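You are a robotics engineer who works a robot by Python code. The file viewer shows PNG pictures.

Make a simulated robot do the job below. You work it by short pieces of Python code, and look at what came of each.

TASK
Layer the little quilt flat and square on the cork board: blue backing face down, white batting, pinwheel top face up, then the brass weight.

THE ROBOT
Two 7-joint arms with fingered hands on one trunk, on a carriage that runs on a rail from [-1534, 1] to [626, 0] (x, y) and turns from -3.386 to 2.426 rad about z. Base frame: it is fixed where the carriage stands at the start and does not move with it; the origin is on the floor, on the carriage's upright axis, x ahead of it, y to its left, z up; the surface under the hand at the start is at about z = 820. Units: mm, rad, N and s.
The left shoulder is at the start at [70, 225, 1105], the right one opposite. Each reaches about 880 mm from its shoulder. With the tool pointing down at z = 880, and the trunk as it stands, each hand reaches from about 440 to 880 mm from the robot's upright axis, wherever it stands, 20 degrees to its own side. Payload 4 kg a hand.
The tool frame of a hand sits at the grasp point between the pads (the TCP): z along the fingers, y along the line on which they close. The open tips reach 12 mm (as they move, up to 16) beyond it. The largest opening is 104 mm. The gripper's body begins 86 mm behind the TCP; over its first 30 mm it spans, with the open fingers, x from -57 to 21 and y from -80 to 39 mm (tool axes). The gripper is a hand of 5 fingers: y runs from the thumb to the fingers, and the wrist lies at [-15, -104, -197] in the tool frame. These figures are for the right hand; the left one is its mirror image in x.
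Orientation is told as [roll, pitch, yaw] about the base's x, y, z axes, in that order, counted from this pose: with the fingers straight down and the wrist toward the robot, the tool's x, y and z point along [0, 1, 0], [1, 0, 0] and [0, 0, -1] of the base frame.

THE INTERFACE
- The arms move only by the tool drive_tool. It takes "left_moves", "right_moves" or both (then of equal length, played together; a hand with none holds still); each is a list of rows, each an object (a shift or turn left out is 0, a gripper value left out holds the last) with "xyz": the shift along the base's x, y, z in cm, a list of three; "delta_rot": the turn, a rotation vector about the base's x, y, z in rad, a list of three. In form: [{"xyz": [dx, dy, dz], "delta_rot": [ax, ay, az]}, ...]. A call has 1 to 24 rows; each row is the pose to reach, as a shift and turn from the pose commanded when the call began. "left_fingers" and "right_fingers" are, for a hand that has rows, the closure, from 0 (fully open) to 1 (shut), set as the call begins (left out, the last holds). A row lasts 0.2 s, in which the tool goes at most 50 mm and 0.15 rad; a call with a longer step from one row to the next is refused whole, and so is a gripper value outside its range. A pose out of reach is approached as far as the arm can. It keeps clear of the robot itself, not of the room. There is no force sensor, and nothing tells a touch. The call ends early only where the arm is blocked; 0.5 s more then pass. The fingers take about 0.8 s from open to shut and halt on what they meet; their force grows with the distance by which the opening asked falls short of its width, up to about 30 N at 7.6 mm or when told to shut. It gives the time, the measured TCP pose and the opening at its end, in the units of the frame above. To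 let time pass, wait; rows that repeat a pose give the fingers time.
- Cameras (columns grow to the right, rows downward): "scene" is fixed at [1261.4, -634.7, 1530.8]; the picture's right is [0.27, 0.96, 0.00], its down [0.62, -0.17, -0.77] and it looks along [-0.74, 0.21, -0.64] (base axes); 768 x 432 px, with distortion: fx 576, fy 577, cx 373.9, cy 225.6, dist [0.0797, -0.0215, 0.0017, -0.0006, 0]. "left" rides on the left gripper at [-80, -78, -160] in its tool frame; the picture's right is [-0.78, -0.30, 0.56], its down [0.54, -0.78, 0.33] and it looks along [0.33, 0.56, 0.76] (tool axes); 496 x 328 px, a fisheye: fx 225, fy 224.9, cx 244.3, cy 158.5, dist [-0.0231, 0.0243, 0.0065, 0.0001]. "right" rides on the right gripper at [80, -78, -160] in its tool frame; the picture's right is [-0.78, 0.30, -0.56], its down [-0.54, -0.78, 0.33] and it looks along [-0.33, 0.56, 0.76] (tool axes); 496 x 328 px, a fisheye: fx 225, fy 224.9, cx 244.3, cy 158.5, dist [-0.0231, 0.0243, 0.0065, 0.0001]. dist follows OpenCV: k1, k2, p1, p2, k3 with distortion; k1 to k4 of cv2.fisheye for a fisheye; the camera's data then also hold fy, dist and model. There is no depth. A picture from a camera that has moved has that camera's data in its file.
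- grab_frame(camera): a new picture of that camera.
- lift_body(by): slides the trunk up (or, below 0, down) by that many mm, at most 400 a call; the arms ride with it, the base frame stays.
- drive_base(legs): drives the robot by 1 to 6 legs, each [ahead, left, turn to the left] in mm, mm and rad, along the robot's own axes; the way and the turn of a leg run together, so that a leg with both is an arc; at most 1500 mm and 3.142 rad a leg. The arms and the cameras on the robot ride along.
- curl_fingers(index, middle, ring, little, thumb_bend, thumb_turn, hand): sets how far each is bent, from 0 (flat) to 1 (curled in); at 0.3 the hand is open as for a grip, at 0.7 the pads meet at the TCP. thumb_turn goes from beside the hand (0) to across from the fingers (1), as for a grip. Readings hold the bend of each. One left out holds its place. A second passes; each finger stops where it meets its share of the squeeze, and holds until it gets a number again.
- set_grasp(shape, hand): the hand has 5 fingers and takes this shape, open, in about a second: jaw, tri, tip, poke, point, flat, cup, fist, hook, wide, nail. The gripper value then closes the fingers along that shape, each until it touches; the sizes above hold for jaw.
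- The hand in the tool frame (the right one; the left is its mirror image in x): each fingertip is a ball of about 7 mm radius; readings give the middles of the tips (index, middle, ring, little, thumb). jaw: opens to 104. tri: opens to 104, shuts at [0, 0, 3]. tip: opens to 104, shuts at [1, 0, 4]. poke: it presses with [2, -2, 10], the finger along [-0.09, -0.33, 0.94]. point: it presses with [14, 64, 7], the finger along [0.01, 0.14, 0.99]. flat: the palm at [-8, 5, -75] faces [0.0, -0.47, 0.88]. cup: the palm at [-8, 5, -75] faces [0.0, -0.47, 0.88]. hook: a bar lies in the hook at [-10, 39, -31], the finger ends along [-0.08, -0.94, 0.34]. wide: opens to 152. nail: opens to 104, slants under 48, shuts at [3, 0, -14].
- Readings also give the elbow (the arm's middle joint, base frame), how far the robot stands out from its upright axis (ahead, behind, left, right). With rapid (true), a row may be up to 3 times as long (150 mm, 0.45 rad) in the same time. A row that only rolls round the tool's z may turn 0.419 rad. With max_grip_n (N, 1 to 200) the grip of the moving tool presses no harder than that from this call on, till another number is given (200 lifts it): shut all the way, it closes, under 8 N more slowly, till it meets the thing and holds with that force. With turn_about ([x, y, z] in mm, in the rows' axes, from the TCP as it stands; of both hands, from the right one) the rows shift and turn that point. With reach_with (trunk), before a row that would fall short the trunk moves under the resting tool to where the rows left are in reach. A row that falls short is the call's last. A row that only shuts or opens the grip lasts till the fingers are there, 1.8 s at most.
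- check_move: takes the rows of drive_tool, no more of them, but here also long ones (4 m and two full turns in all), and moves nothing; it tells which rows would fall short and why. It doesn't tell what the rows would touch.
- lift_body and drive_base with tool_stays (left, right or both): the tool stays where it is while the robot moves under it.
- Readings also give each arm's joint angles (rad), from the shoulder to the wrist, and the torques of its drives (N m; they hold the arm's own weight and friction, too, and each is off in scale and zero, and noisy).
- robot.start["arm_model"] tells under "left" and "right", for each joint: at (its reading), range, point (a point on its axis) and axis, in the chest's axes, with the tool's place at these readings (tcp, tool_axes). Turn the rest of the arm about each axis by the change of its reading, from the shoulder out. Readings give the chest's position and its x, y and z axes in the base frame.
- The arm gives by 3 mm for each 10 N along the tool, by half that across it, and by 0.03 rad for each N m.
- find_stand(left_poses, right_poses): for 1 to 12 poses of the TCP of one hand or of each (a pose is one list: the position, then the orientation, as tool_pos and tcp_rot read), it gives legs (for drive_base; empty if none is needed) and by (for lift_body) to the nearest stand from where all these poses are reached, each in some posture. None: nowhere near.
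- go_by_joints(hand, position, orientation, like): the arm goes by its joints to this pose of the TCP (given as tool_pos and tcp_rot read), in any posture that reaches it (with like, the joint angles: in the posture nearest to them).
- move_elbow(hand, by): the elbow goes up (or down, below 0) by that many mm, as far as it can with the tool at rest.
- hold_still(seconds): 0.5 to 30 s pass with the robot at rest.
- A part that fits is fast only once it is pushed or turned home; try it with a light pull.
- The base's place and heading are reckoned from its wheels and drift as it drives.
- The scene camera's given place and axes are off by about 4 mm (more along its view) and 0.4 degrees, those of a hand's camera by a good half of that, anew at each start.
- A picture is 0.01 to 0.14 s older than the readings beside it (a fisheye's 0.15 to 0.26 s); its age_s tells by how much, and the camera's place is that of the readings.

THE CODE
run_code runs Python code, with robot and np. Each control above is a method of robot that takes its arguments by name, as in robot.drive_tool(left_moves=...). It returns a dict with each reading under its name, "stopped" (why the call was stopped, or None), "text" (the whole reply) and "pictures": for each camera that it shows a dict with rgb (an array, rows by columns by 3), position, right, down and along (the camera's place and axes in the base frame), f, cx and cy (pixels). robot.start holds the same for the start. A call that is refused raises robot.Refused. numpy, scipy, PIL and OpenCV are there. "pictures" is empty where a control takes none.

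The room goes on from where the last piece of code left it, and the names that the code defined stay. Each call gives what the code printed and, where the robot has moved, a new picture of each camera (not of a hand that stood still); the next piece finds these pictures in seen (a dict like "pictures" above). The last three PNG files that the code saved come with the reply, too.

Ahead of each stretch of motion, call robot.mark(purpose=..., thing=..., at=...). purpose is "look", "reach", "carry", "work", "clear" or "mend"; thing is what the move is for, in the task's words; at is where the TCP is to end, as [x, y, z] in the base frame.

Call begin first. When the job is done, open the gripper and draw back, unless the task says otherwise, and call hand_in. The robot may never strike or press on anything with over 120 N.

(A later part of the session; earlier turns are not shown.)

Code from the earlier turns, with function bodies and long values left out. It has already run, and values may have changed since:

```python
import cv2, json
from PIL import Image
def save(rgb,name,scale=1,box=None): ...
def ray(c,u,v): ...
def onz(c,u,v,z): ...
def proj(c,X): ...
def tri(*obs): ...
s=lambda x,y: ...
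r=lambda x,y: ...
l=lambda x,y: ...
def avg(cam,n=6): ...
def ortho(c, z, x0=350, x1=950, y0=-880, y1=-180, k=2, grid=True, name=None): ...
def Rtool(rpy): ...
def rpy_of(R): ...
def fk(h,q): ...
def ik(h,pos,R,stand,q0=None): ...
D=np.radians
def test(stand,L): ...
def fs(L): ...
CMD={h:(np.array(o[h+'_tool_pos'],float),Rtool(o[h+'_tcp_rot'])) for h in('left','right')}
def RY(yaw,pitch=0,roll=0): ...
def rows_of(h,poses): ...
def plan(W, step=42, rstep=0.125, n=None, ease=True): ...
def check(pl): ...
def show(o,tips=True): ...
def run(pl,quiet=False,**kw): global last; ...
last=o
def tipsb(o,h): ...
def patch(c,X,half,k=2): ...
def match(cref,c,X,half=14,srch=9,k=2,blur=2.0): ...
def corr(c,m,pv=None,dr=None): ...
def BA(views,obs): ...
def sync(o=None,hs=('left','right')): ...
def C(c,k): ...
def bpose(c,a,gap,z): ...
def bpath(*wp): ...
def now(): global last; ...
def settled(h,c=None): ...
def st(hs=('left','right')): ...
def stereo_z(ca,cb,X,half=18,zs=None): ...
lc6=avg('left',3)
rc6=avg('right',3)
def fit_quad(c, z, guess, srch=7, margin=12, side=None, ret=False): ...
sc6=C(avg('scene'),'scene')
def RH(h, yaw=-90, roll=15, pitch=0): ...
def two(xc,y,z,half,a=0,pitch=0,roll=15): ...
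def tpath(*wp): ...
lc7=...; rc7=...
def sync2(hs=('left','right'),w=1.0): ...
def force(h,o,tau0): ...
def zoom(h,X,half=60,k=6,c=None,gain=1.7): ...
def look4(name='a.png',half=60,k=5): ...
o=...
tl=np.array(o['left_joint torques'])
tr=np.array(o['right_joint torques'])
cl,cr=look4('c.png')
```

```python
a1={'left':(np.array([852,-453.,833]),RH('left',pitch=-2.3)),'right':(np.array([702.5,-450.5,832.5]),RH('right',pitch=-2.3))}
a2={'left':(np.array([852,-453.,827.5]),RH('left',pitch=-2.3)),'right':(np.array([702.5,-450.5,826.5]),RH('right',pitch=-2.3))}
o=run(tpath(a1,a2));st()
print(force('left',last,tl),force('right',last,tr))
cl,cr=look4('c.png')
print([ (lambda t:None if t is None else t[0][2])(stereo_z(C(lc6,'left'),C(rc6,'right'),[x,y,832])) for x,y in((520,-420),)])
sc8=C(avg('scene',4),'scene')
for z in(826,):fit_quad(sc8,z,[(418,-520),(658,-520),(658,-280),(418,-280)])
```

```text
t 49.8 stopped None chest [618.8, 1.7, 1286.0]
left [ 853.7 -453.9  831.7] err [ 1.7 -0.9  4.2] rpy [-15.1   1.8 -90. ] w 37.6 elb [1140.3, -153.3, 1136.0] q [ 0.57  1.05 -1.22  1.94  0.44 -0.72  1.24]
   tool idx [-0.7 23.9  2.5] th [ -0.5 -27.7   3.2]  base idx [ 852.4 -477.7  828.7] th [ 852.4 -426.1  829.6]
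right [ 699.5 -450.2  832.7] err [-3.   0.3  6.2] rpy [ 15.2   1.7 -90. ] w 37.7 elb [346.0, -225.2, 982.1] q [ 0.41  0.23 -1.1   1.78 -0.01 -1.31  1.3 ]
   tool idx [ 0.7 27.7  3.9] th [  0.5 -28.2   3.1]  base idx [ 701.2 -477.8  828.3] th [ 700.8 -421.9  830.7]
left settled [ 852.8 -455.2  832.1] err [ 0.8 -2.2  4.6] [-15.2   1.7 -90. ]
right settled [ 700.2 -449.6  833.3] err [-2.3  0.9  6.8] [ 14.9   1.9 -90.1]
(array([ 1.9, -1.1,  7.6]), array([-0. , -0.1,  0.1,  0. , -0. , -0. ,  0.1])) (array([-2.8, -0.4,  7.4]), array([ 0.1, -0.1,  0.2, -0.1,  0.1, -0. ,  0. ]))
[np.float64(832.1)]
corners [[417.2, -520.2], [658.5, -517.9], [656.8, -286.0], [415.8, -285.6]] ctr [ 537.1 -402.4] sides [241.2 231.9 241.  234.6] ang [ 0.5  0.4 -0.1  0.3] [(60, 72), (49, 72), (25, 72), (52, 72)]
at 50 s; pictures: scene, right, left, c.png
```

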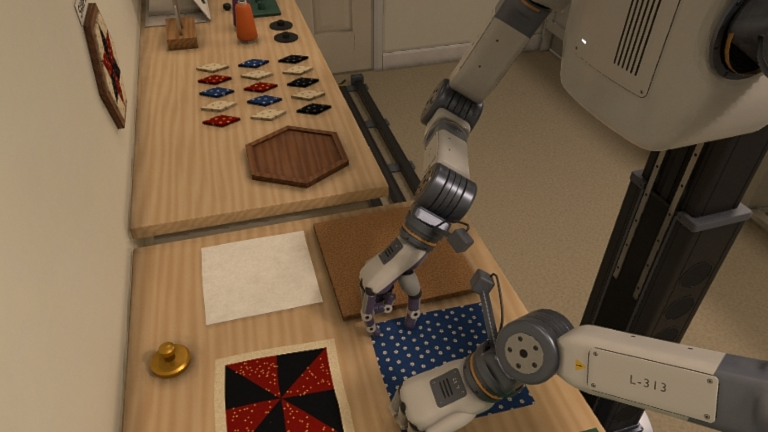

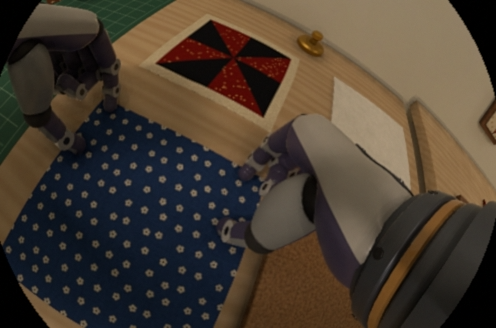

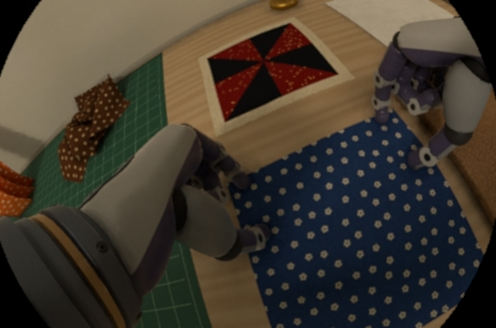

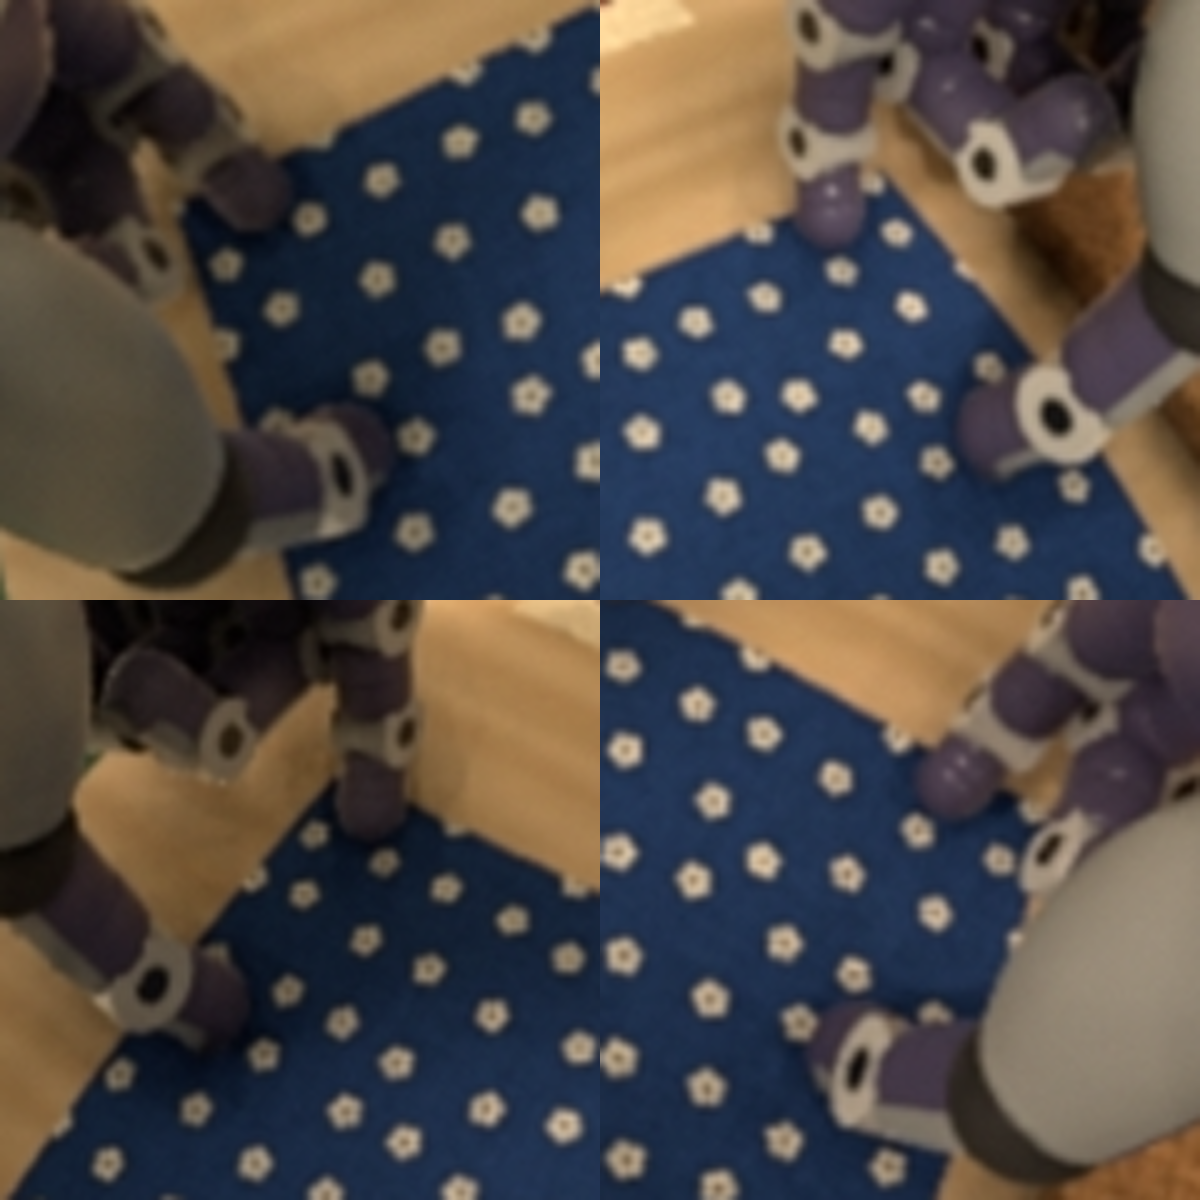

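```python
a3={'left':(np.array([852,-453.,825.5]),RH('left',pitch=-2.0)),'right':(np.array([702.5,-450.5,823.5]),RH('right',pitch=-1.6))}
o=run(tpath(a3),quiet=True)
o=run(tpath(a3,a3,a3,a3),left_fingers=1,right_fingers=1,max_grip_n=25);st()
print(force('left',last,tl),force('right',last,tr))
cl,cr=look4('c.png')
```

```text
t 53.7 stopped None chest [618.6, 2.0, 1286.2]
left [ 849.9 -452.3  830.1] err [-2.1  0.7  4.6] rpy [-15.1   2.1 -90.1] w 0.0 elb [1137.1, -153.8, 1132.5] q [ 0.56  1.05 -1.22  1.95  0.44 -0.72  1.24]
   tool idx [-3.5 -8.9 -1. ] th [ 7.1  6.1 -0.8]  base idx [ 846.8 -443.5  832.3] th [ 856.9 -458.4  828.8]
right [ 701.6 -449.8  832. ] err [-0.9  0.7  8.5] rpy [ 15.5   1.4 -89.9] w 0.0 elb [345.7, -224.0, 981.1] q [ 0.41  0.23 -1.1   1.77 -0.02 -1.3   1.3 ]
   tool idx [1.7 4.3 4.7] th [-1.6 -2.9  2.7]  base idx [ 704.5 -454.   827.8] th [ 700.8 -446.8  829. ]
left settled [ 850.4 -453.2  830.8] err [-1.6 -0.2  5.3] [-15.3   1.9 -90.1]
right settled [ 702.4 -451.5  832.4] err [-0.1 -1.   8.9] [ 15.4   1.4 -90. ]
(array([-0.1,  2.7,  8.8]), array([-0.2, -0.2,  0.1,  0. , -0. , -0. , -0. ])) (array([ 0.7,  1.9, 10.9]), array([-0.1, -0.7,  0. , -0.1, -0.1, -0.1, -0.1]))
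at 54 s; pictures: scene, right, left, c.png
```

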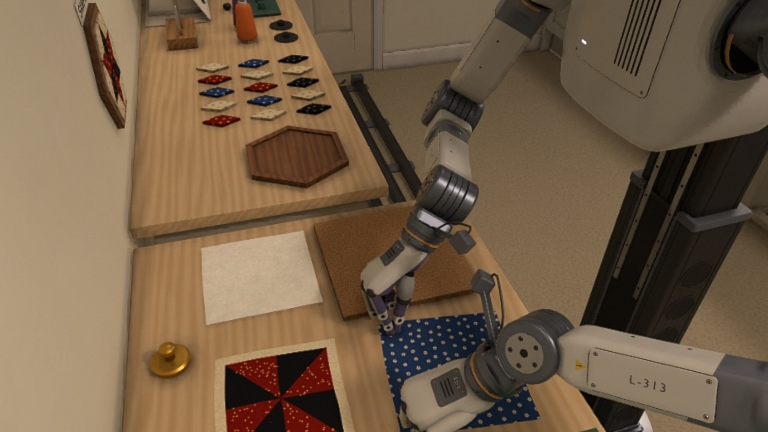

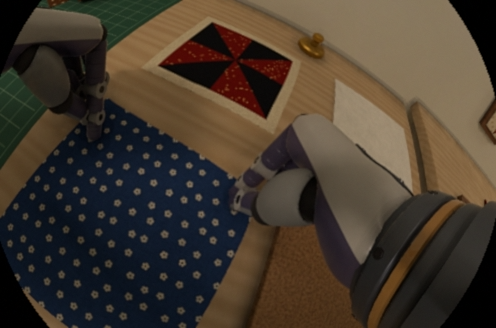

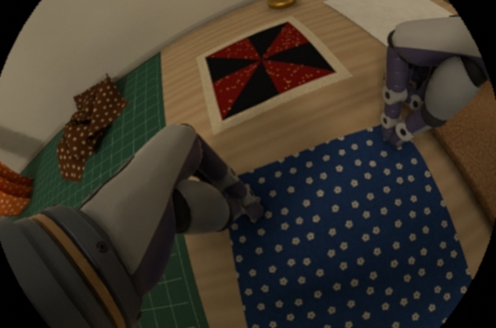

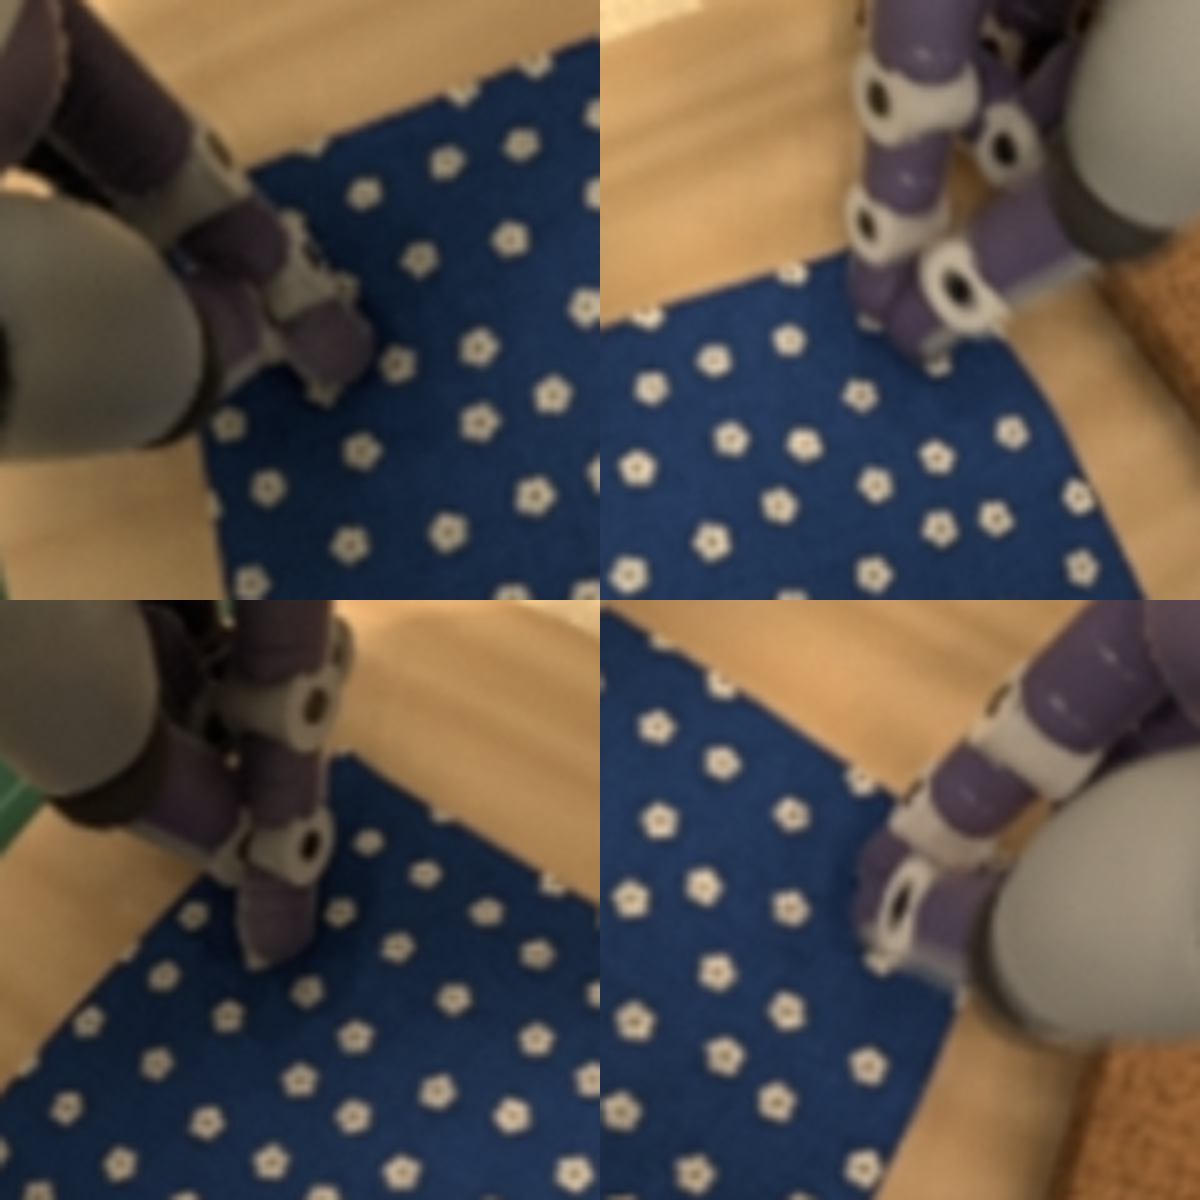

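```python
ortho(cl,819.5,640,920,-540,-260,3.5,name='a.png')
a4={'left':(np.array([852,-453.,850]),RH('left',pitch=-2.0)),'right':(np.array([702.5,-450.5,850]),RH('right',pitch=-1.6))}
o=run(plan(tpath(a4),n=3));st()
cl,cr=look4('c.png')
ortho(cl,819.5,640,920,-540,-260,3.5,name='b.png')
```

```text
t 57.5 stopped None chest [618.3, -1.6, 1285.0]
left [ 852.4 -452.3  851.2] err [0.4 0.7 1.2] rpy [-15.1   2.3 -90. ] w 0.0 elb [1145.0, -149.4, 1142.6] q [ 0.59  1.08 -1.21  2.    0.48 -0.76  1.23]
   tool idx [-4.2 -7.1  0.4] th [ 5.7  4.2 -0.4]  base idx [ 848.2 -445.2  852.2] th [ 858.  -456.5  849.9]
right [ 700.  -451.8  853. ] err [-2.5 -1.3  3. ] rpy [ 15.2   1.8 -90.1] w 0.0 elb [344.5, -235.2, 984.4] q [ 0.44  0.23 -1.09  1.83  0.01 -1.36  1.3 ]
   tool idx [ 3.5 -5.7  1. ] th [-7.3  1.8  0.7]  base idx [ 703.6 -446.1  853.1] th [ 693.1 -453.5  850.4]
left settled [ 852.4 -451.7  852.2] err [0.4 1.3 2.2] [-15.2   2.4 -89.9]
right settled [ 701.2 -451.8  851.8] err [-1.3 -1.3  1.8] [ 15.1   1.8 -90.1]
at 58 s; pictures: scene, right, left, a.png, c.png, b.png
```

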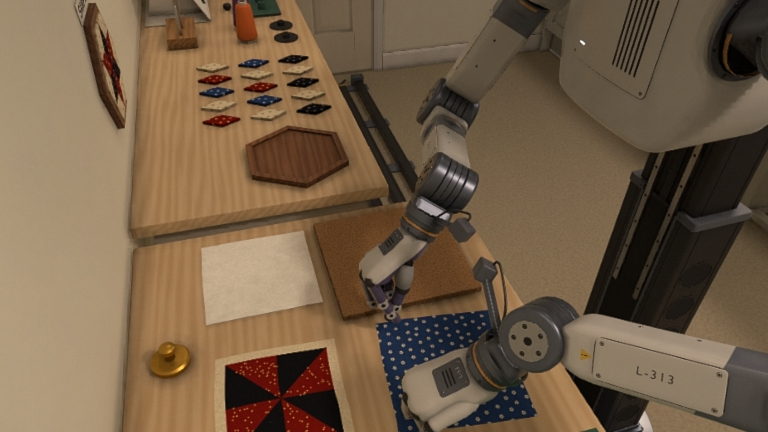

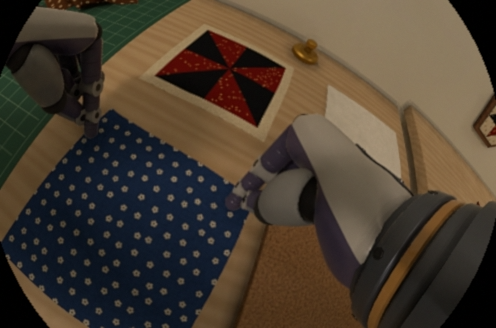

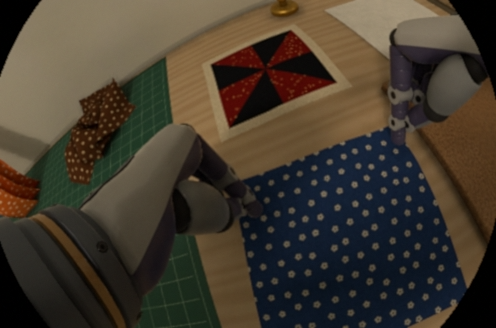

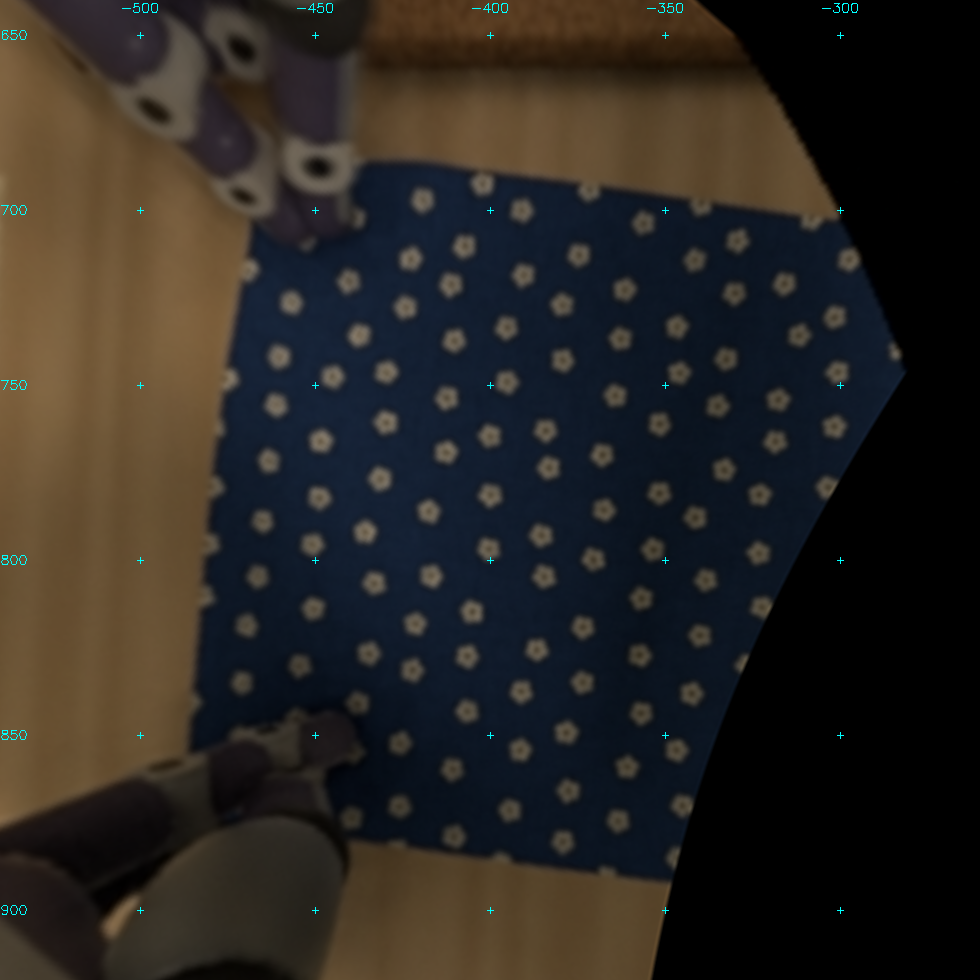

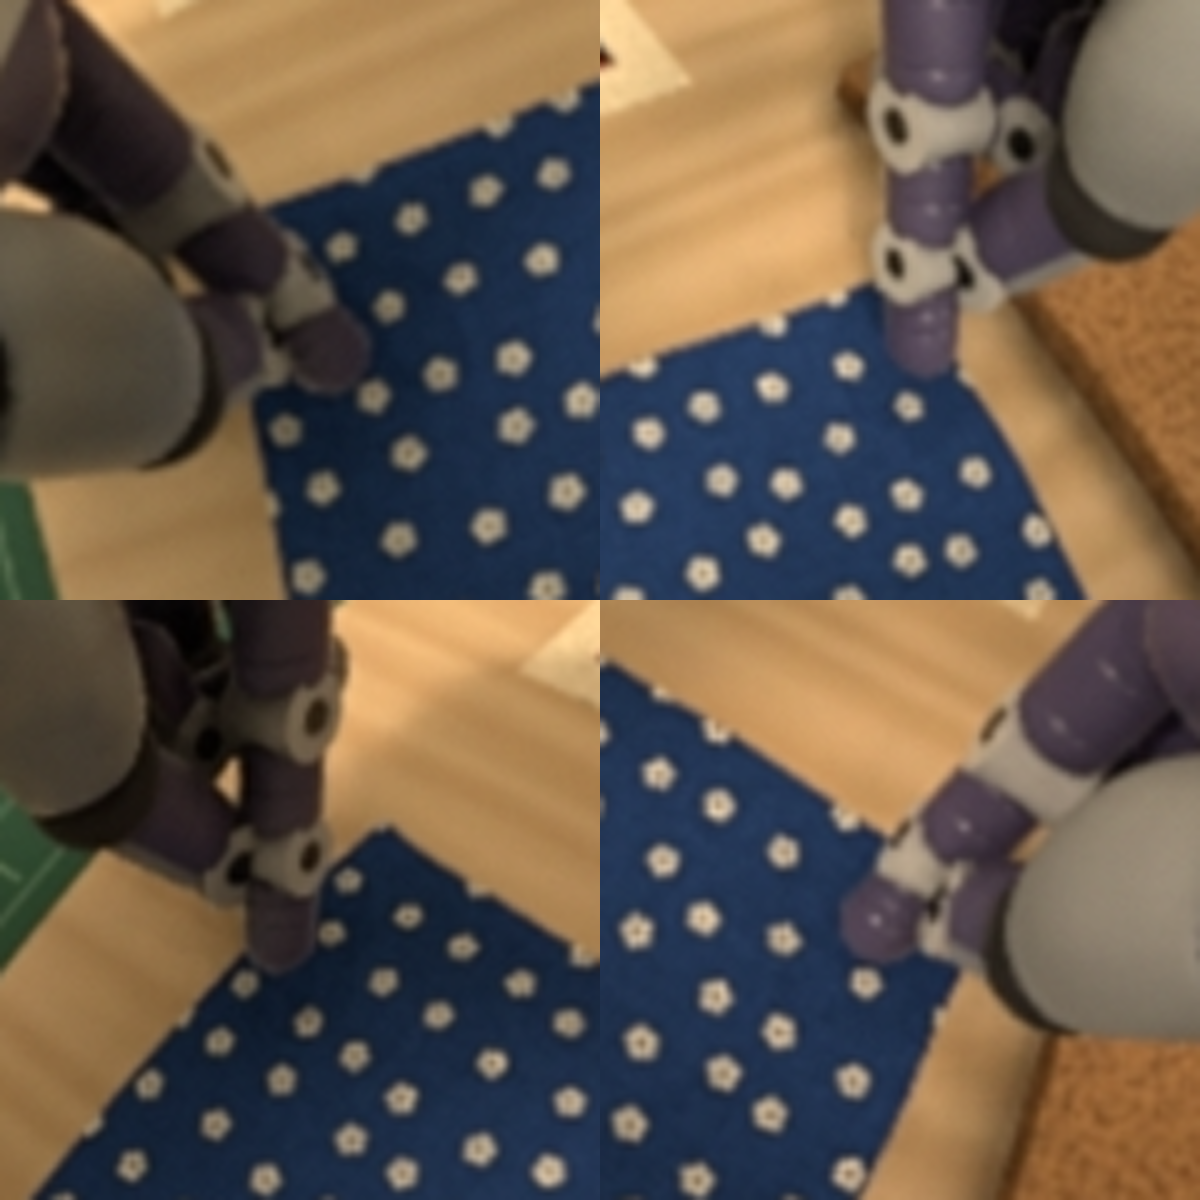

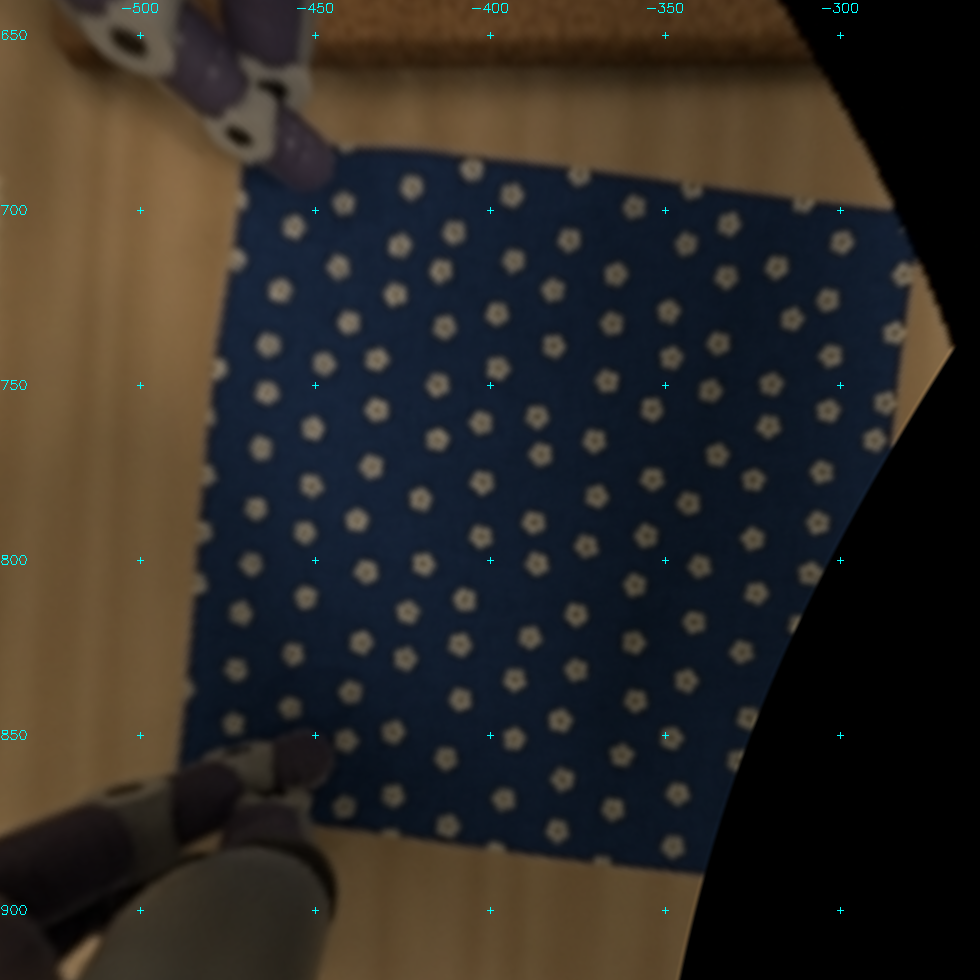

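```python
from scipy import ndimage as ndi
from scipy.spatial import cKDTree
def flowers(c,z=819.5,box=(660,910,-510,-255),k=4):
    im=ortho(c,z,*box,k,grid=False).astype(np.float32)
    r_=im[...,0];b_=im[...,2]
    blue=((b_-r_)>6).astype(np.float32);bl=cv2.GaussianBlur(blue,(0,0),5*k)
    g=cv2.GaussianBlur(r_,(0,0),1.8*k)-cv2.GaussianBlur(r_,(0,0),4*k)
    mx=(g==ndi.maximum_filter(g,size=6*k))&(g>4)&(bl>.62)
    out=[]
    for i,j in zip(*np.nonzero(mx)):
        if 1<i<g.shape[0]-2 and 1<j<g.shape[1]-2:
            di=.5*(g[i-1,j]-g[i+1,j])/(g[i-1,j]-2*g[i,j]+g[i+1,j]);dj=.5*(g[i,j-1]-g[i,j+1])/(g[i,j-1]-2*g[i,j]+g[i,j+1])
            out.append([box[0]+(i+di+.5)/k,box[2]+(j+dj+.5)/k])
    return np.array(out)
F0=flowers(sc6);FL=flowers(cl);FR=flowers(cr);print(len(F0),len(FL),len(FR))
d,j=cKDTree(FR).query(FL);P3=np.array([tri((cl,*proj(cl,[*a,819.5])[0]),(cr,*proj(cr,[*FR[b],819.5])[0]))[0] for a,b,dd in zip(FL,j,d) if dd<7])
print('z',np.percentile(P3[:,2],[0,10,50,90,100]))
def icp(A,B,th0,t0):
    c=A.mean(0);th=th0;t=np.array(t0,float)
    for it in range(30):
        Rm=np.array([[np.cos(th),-np.sin(th)],[np.sin(th),np.cos(th)]]);A2=(A-c)@Rm.T+c+t
        d,j=cKDTree(A2).query(B);ok=d<5
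        if ok.sum()<5:return 0,th,t,None,None,None
        a=A[j[ok]]-c;b=B[ok]-c;am,bm=a.mean(0),b.mean(0);H=(a-am).T@(b-bm);th=np.arctan2(H[0,1]-H[1,0],H[0,0]+H[1,1])
        Rm=np.array([[np.cos(th),-np.sin(th)],[np.sin(th),np.cos(th)]]);t=bm-Rm@am
    return (d<2.5).sum(),th,t,A2,j,d
best=max((icp(F0,P3[:,:2],D(a),(tx,ty)) for a in(-8,-5) for tx in(0,5,10) for ty in(-14,-8,-2)),key=lambda x:x[0]);print(best[0],len(P3),np.degrees(best[1]),best[2])
im=ortho(cl,819.5,660,910,-510,-255,4.5,grid=False);im=(im*1.6).clip(0,255).astype(np.uint8)
for p,jj,dd in zip(P3,best[4],best[5]):
    a=best[3][jj];px=lambda q:(int((q[1]+510)*4.5),int((q[0]-660)*4.5))
    cv2.putText(im,'%.0f'%(p[2]-800),px(p+[-3,3,0]),0,.45,(0,255,255),1)
    if dd<7:cv2.line(im,px(p),px(p[:2]+(p[:2]-a)*3),(255,0,0),2)
Image.fromarray(im).save('a.png')
print([ (lambda t:None if t is None else t[0][2])(stereo_z(cl,cr,[x,y,826],half=12)) for x,y in((630,-350),(620,-330),(640,-380))])
```

```text
126 112 115
z [819.9  820.7  821.3  821.86 822.2 ]
101 105 -6.116268667416086 [  6.846 -11.511]
[None, None, np.float64(831.3)]
at 58 s; pictures: a.png
```

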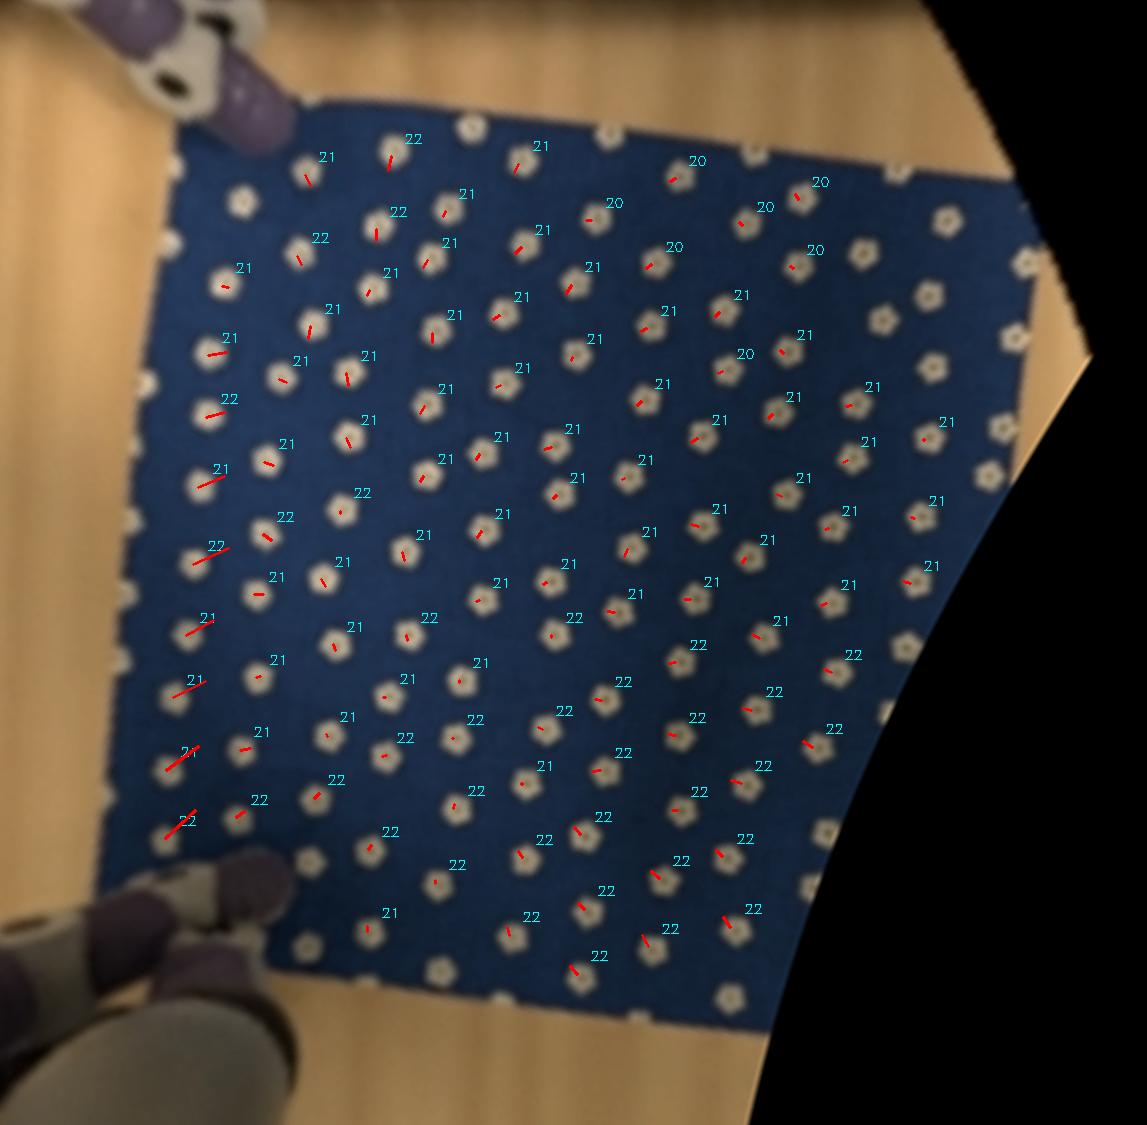

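```python
scn=C(avg('scene',8),'scene')
for nm,a in(('lc7',lc7),('rc7',rc7),('cl',cl),('cr',cr)):
    print(nm,[ (lambda t:None if t is None else t[0][2])(stereo_z(a,scn,[x,y,829],half=14)) for x,y in((630,-310),(600,-310),(560,-320),(630,-495),(590,-495),(540,-490))])
print([ (lambda t:None if t is None else t[0][2])(stereo_z(lc7,rc7,[x,y,829],half=12)) for x,y in((630,-350),(620,-330),(640,-380),(600,-360),(640,-330))])
save(np.concatenate([sc6['rgb'][270:335,310:500],scn['rgb'][270:335,310:500]],0),'a.png',8)
save((cl['rgb'][0:260,340:496]*1.8).clip(0,255),'b.png',5)
```

```text
lc7 [None, None, None, None, None, None]
rc7 [None, None, None, None, None, None]
cl [None, None, None, None, None, None]
cr [None, None, None, None, None, None]
[None, None, np.float64(830.0), None, None]
at 58 s; pictures: a.png, b.png
```

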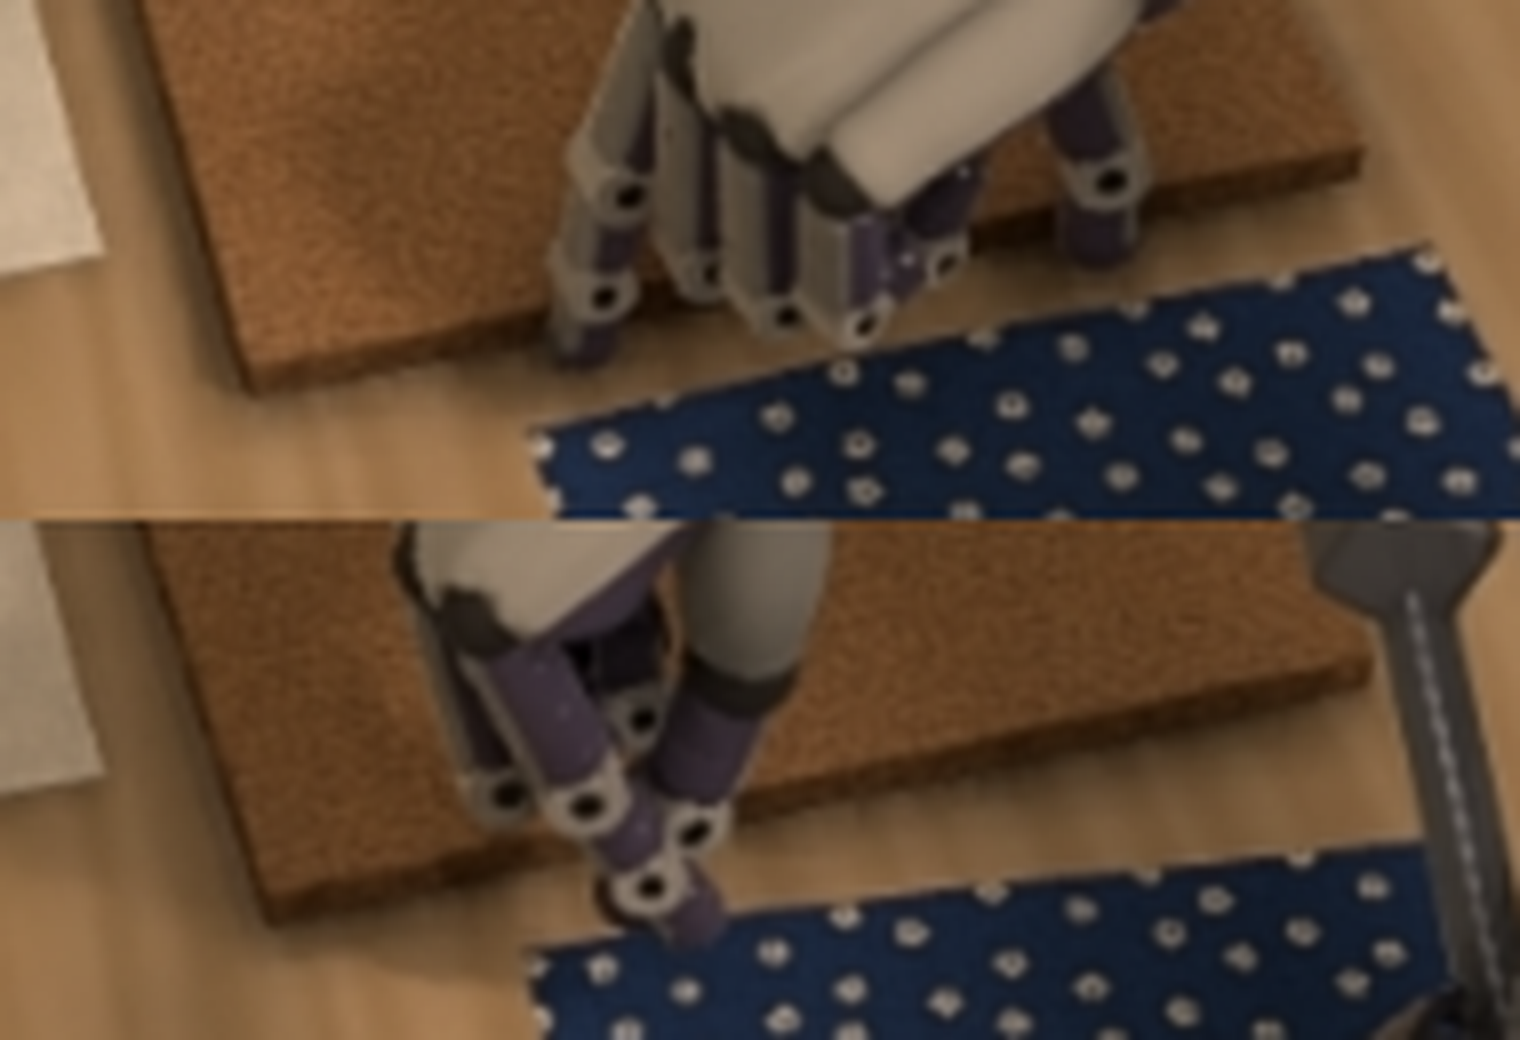

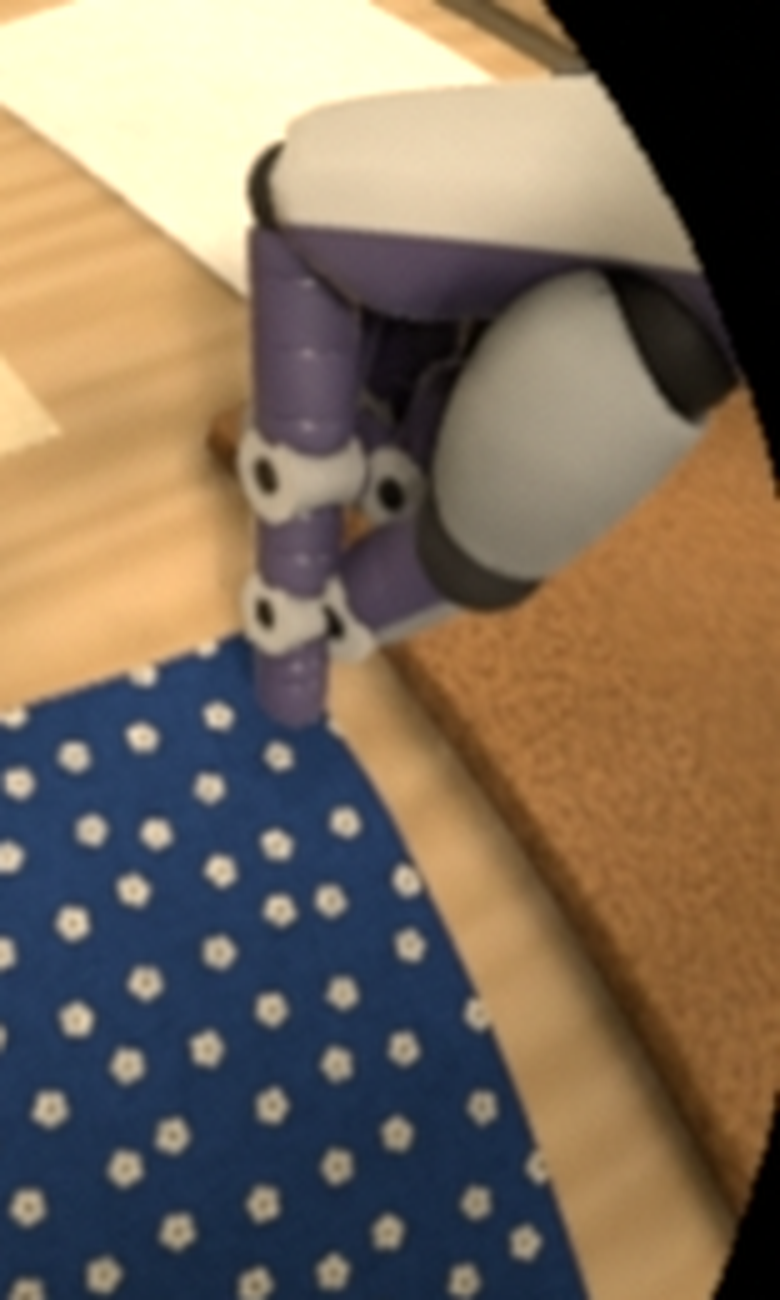

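```python
robot.mark(purpose='mend',thing='blue backing',at=[856,-435,830])
o=run(tpath((780,-440,850,75,-3,-1.4),(782,-427,846,75,-6.3,-.9),(782,-427,843,75,-6.3,-.9),(782,-427,841,75,-6.3,-.9)),left_fingers=.22,right_fingers=.22,max_grip_n=15)
tl=np.array(o['left_joint torques']);tr=np.array(o['right_joint torques'])
b1=two(782,-427,826,75,-6.3,-.9);b1['right']=(b1['right'][0]+[2,0,-1.5],b1['right'][1])
o=run(tpath((782,-427,833,75,-6.3,-.9),b1));print(force('left',last,tl),force('right',last,tr))
cl0,cr0=look4('b.png',half=80,k=4)
o=run(tpath(b1,b1),left_fingers=.45,right_fingers=.45);print(force('left',last,tl),force('right',last,tr))
cl,cr=look4('c.png',half=80,k=4)
```

```text
t 58.9 stopped None chest [618.7, -0.3, 1285.6]
left [ 856.6 -434.8  842. ] err [0.1 0.4 1. ] rpy [-15.4   1.4 -95.9] w 80.8 elb [1152.7, -141.8, 1151.9] q [ 0.57  1.13 -1.24  2.    0.5  -0.64  1.13]
   tool idx [ 0.4 46.4  3.6] th [  0.5 -48.4   2.9]  base idx [ 851.3 -480.8  837.3] th [ 861.3 -386.6  840.2]
right [ 704.7 -418.7  843.3] err [-2.8  0.1  2.3] rpy [ 15.    1.1 -96. ] w 82.0 elb [355.3, -207.3, 971.8] q [ 0.35  0.2  -1.13  1.86 -0.15 -1.45  1.41]
   tool idx [-0.5 46.8  3.2] th [ -0.1 -48.7   3.6]  base idx [ 700.2 -465.2  839.1] th [ 710.6 -370.3  840.8]
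t 59.7 stopped None chest [617.9, 2.7, 1286.2]
left [ 856.  -435.1  830.8] err [-0.5  0.1  4.8] rpy [-15.2   0.6 -96. ] w 80.7 elb [1146.6, -143.4, 1147.2] q [ 0.55  1.11 -1.24  1.97  0.46 -0.61  1.15]
   tool idx [-0.6 48.1  4.1] th [  0.5 -48.4   2.9]  base idx [ 849.3 -482.7  826.5] th [ 860.8 -386.9  828.4]
right [ 706.9 -416.4  831.1] err [-2.6  2.4  6.6] rpy [ 15.2   0.6 -96.1] w 82.0 elb [352.2, -201.2, 971.4] q [ 0.35  0.2  -1.15  1.83 -0.17 -1.41  1.44]
   tool idx [-0.2 48.1  3.2] th [ -0.1 -48.7   3.6]  base idx [ 702.4 -464.3  827.4] th [ 712.9 -368.   828.1]
(array([-0.1, -0.1,  5.9]), array([-0.1, -0. ,  0.2, -0.2,  0.2, -0. ,  0.1])) (array([-1.8,  0.4,  6.5]), array([-0.5, -0.6,  0.1, -0.1, -0.1, -0.1,  0.1]))
t 61.1 stopped None chest [618.1, 2.6, 1286.0]
left [ 855.9 -435.5  830.6] err [-0.6 -0.3  4.6] rpy [-15.4   1.  -96. ] w 28.0 elb [1146.5, -140.2, 1144.9] q [ 0.55  1.11 -1.24  1.97  0.47 -0.61  1.14]
   tool idx [-1.5 17.5  2.6] th [ -1.5 -17.9   2. ]  base idx [ 852.  -452.6  828.2] th [ 855.8 -417.5  829.4]
right [ 707.2 -416.9  833. ] err [-2.3  1.9  8.5] rpy [ 15.3   0.7 -96. ] w 57.7 elb [352.8, -203.6, 970.6] q [ 0.35  0.2  -1.15  1.83 -0.17 -1.41  1.44]
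   tool idx [ 0.4 37.5  4. ] th [ -0.5 -40.4   2.6]  base idx [ 704.7 -454.3  828.8] th [ 711.6 -376.7  830.8]
(array([-1.2, -1.5,  5.4]), array([ 0.8, -0.4, -0.1,  0. ,  0.1, -0.1, -0. ])) (array([-0.3,  2.4,  8.2]), array([-0.4, -0.3,  0.1, -0. , -0. , -0. ,  0.1]))
at 61 s; pictures: scene, right, left, b.png, c.png
```

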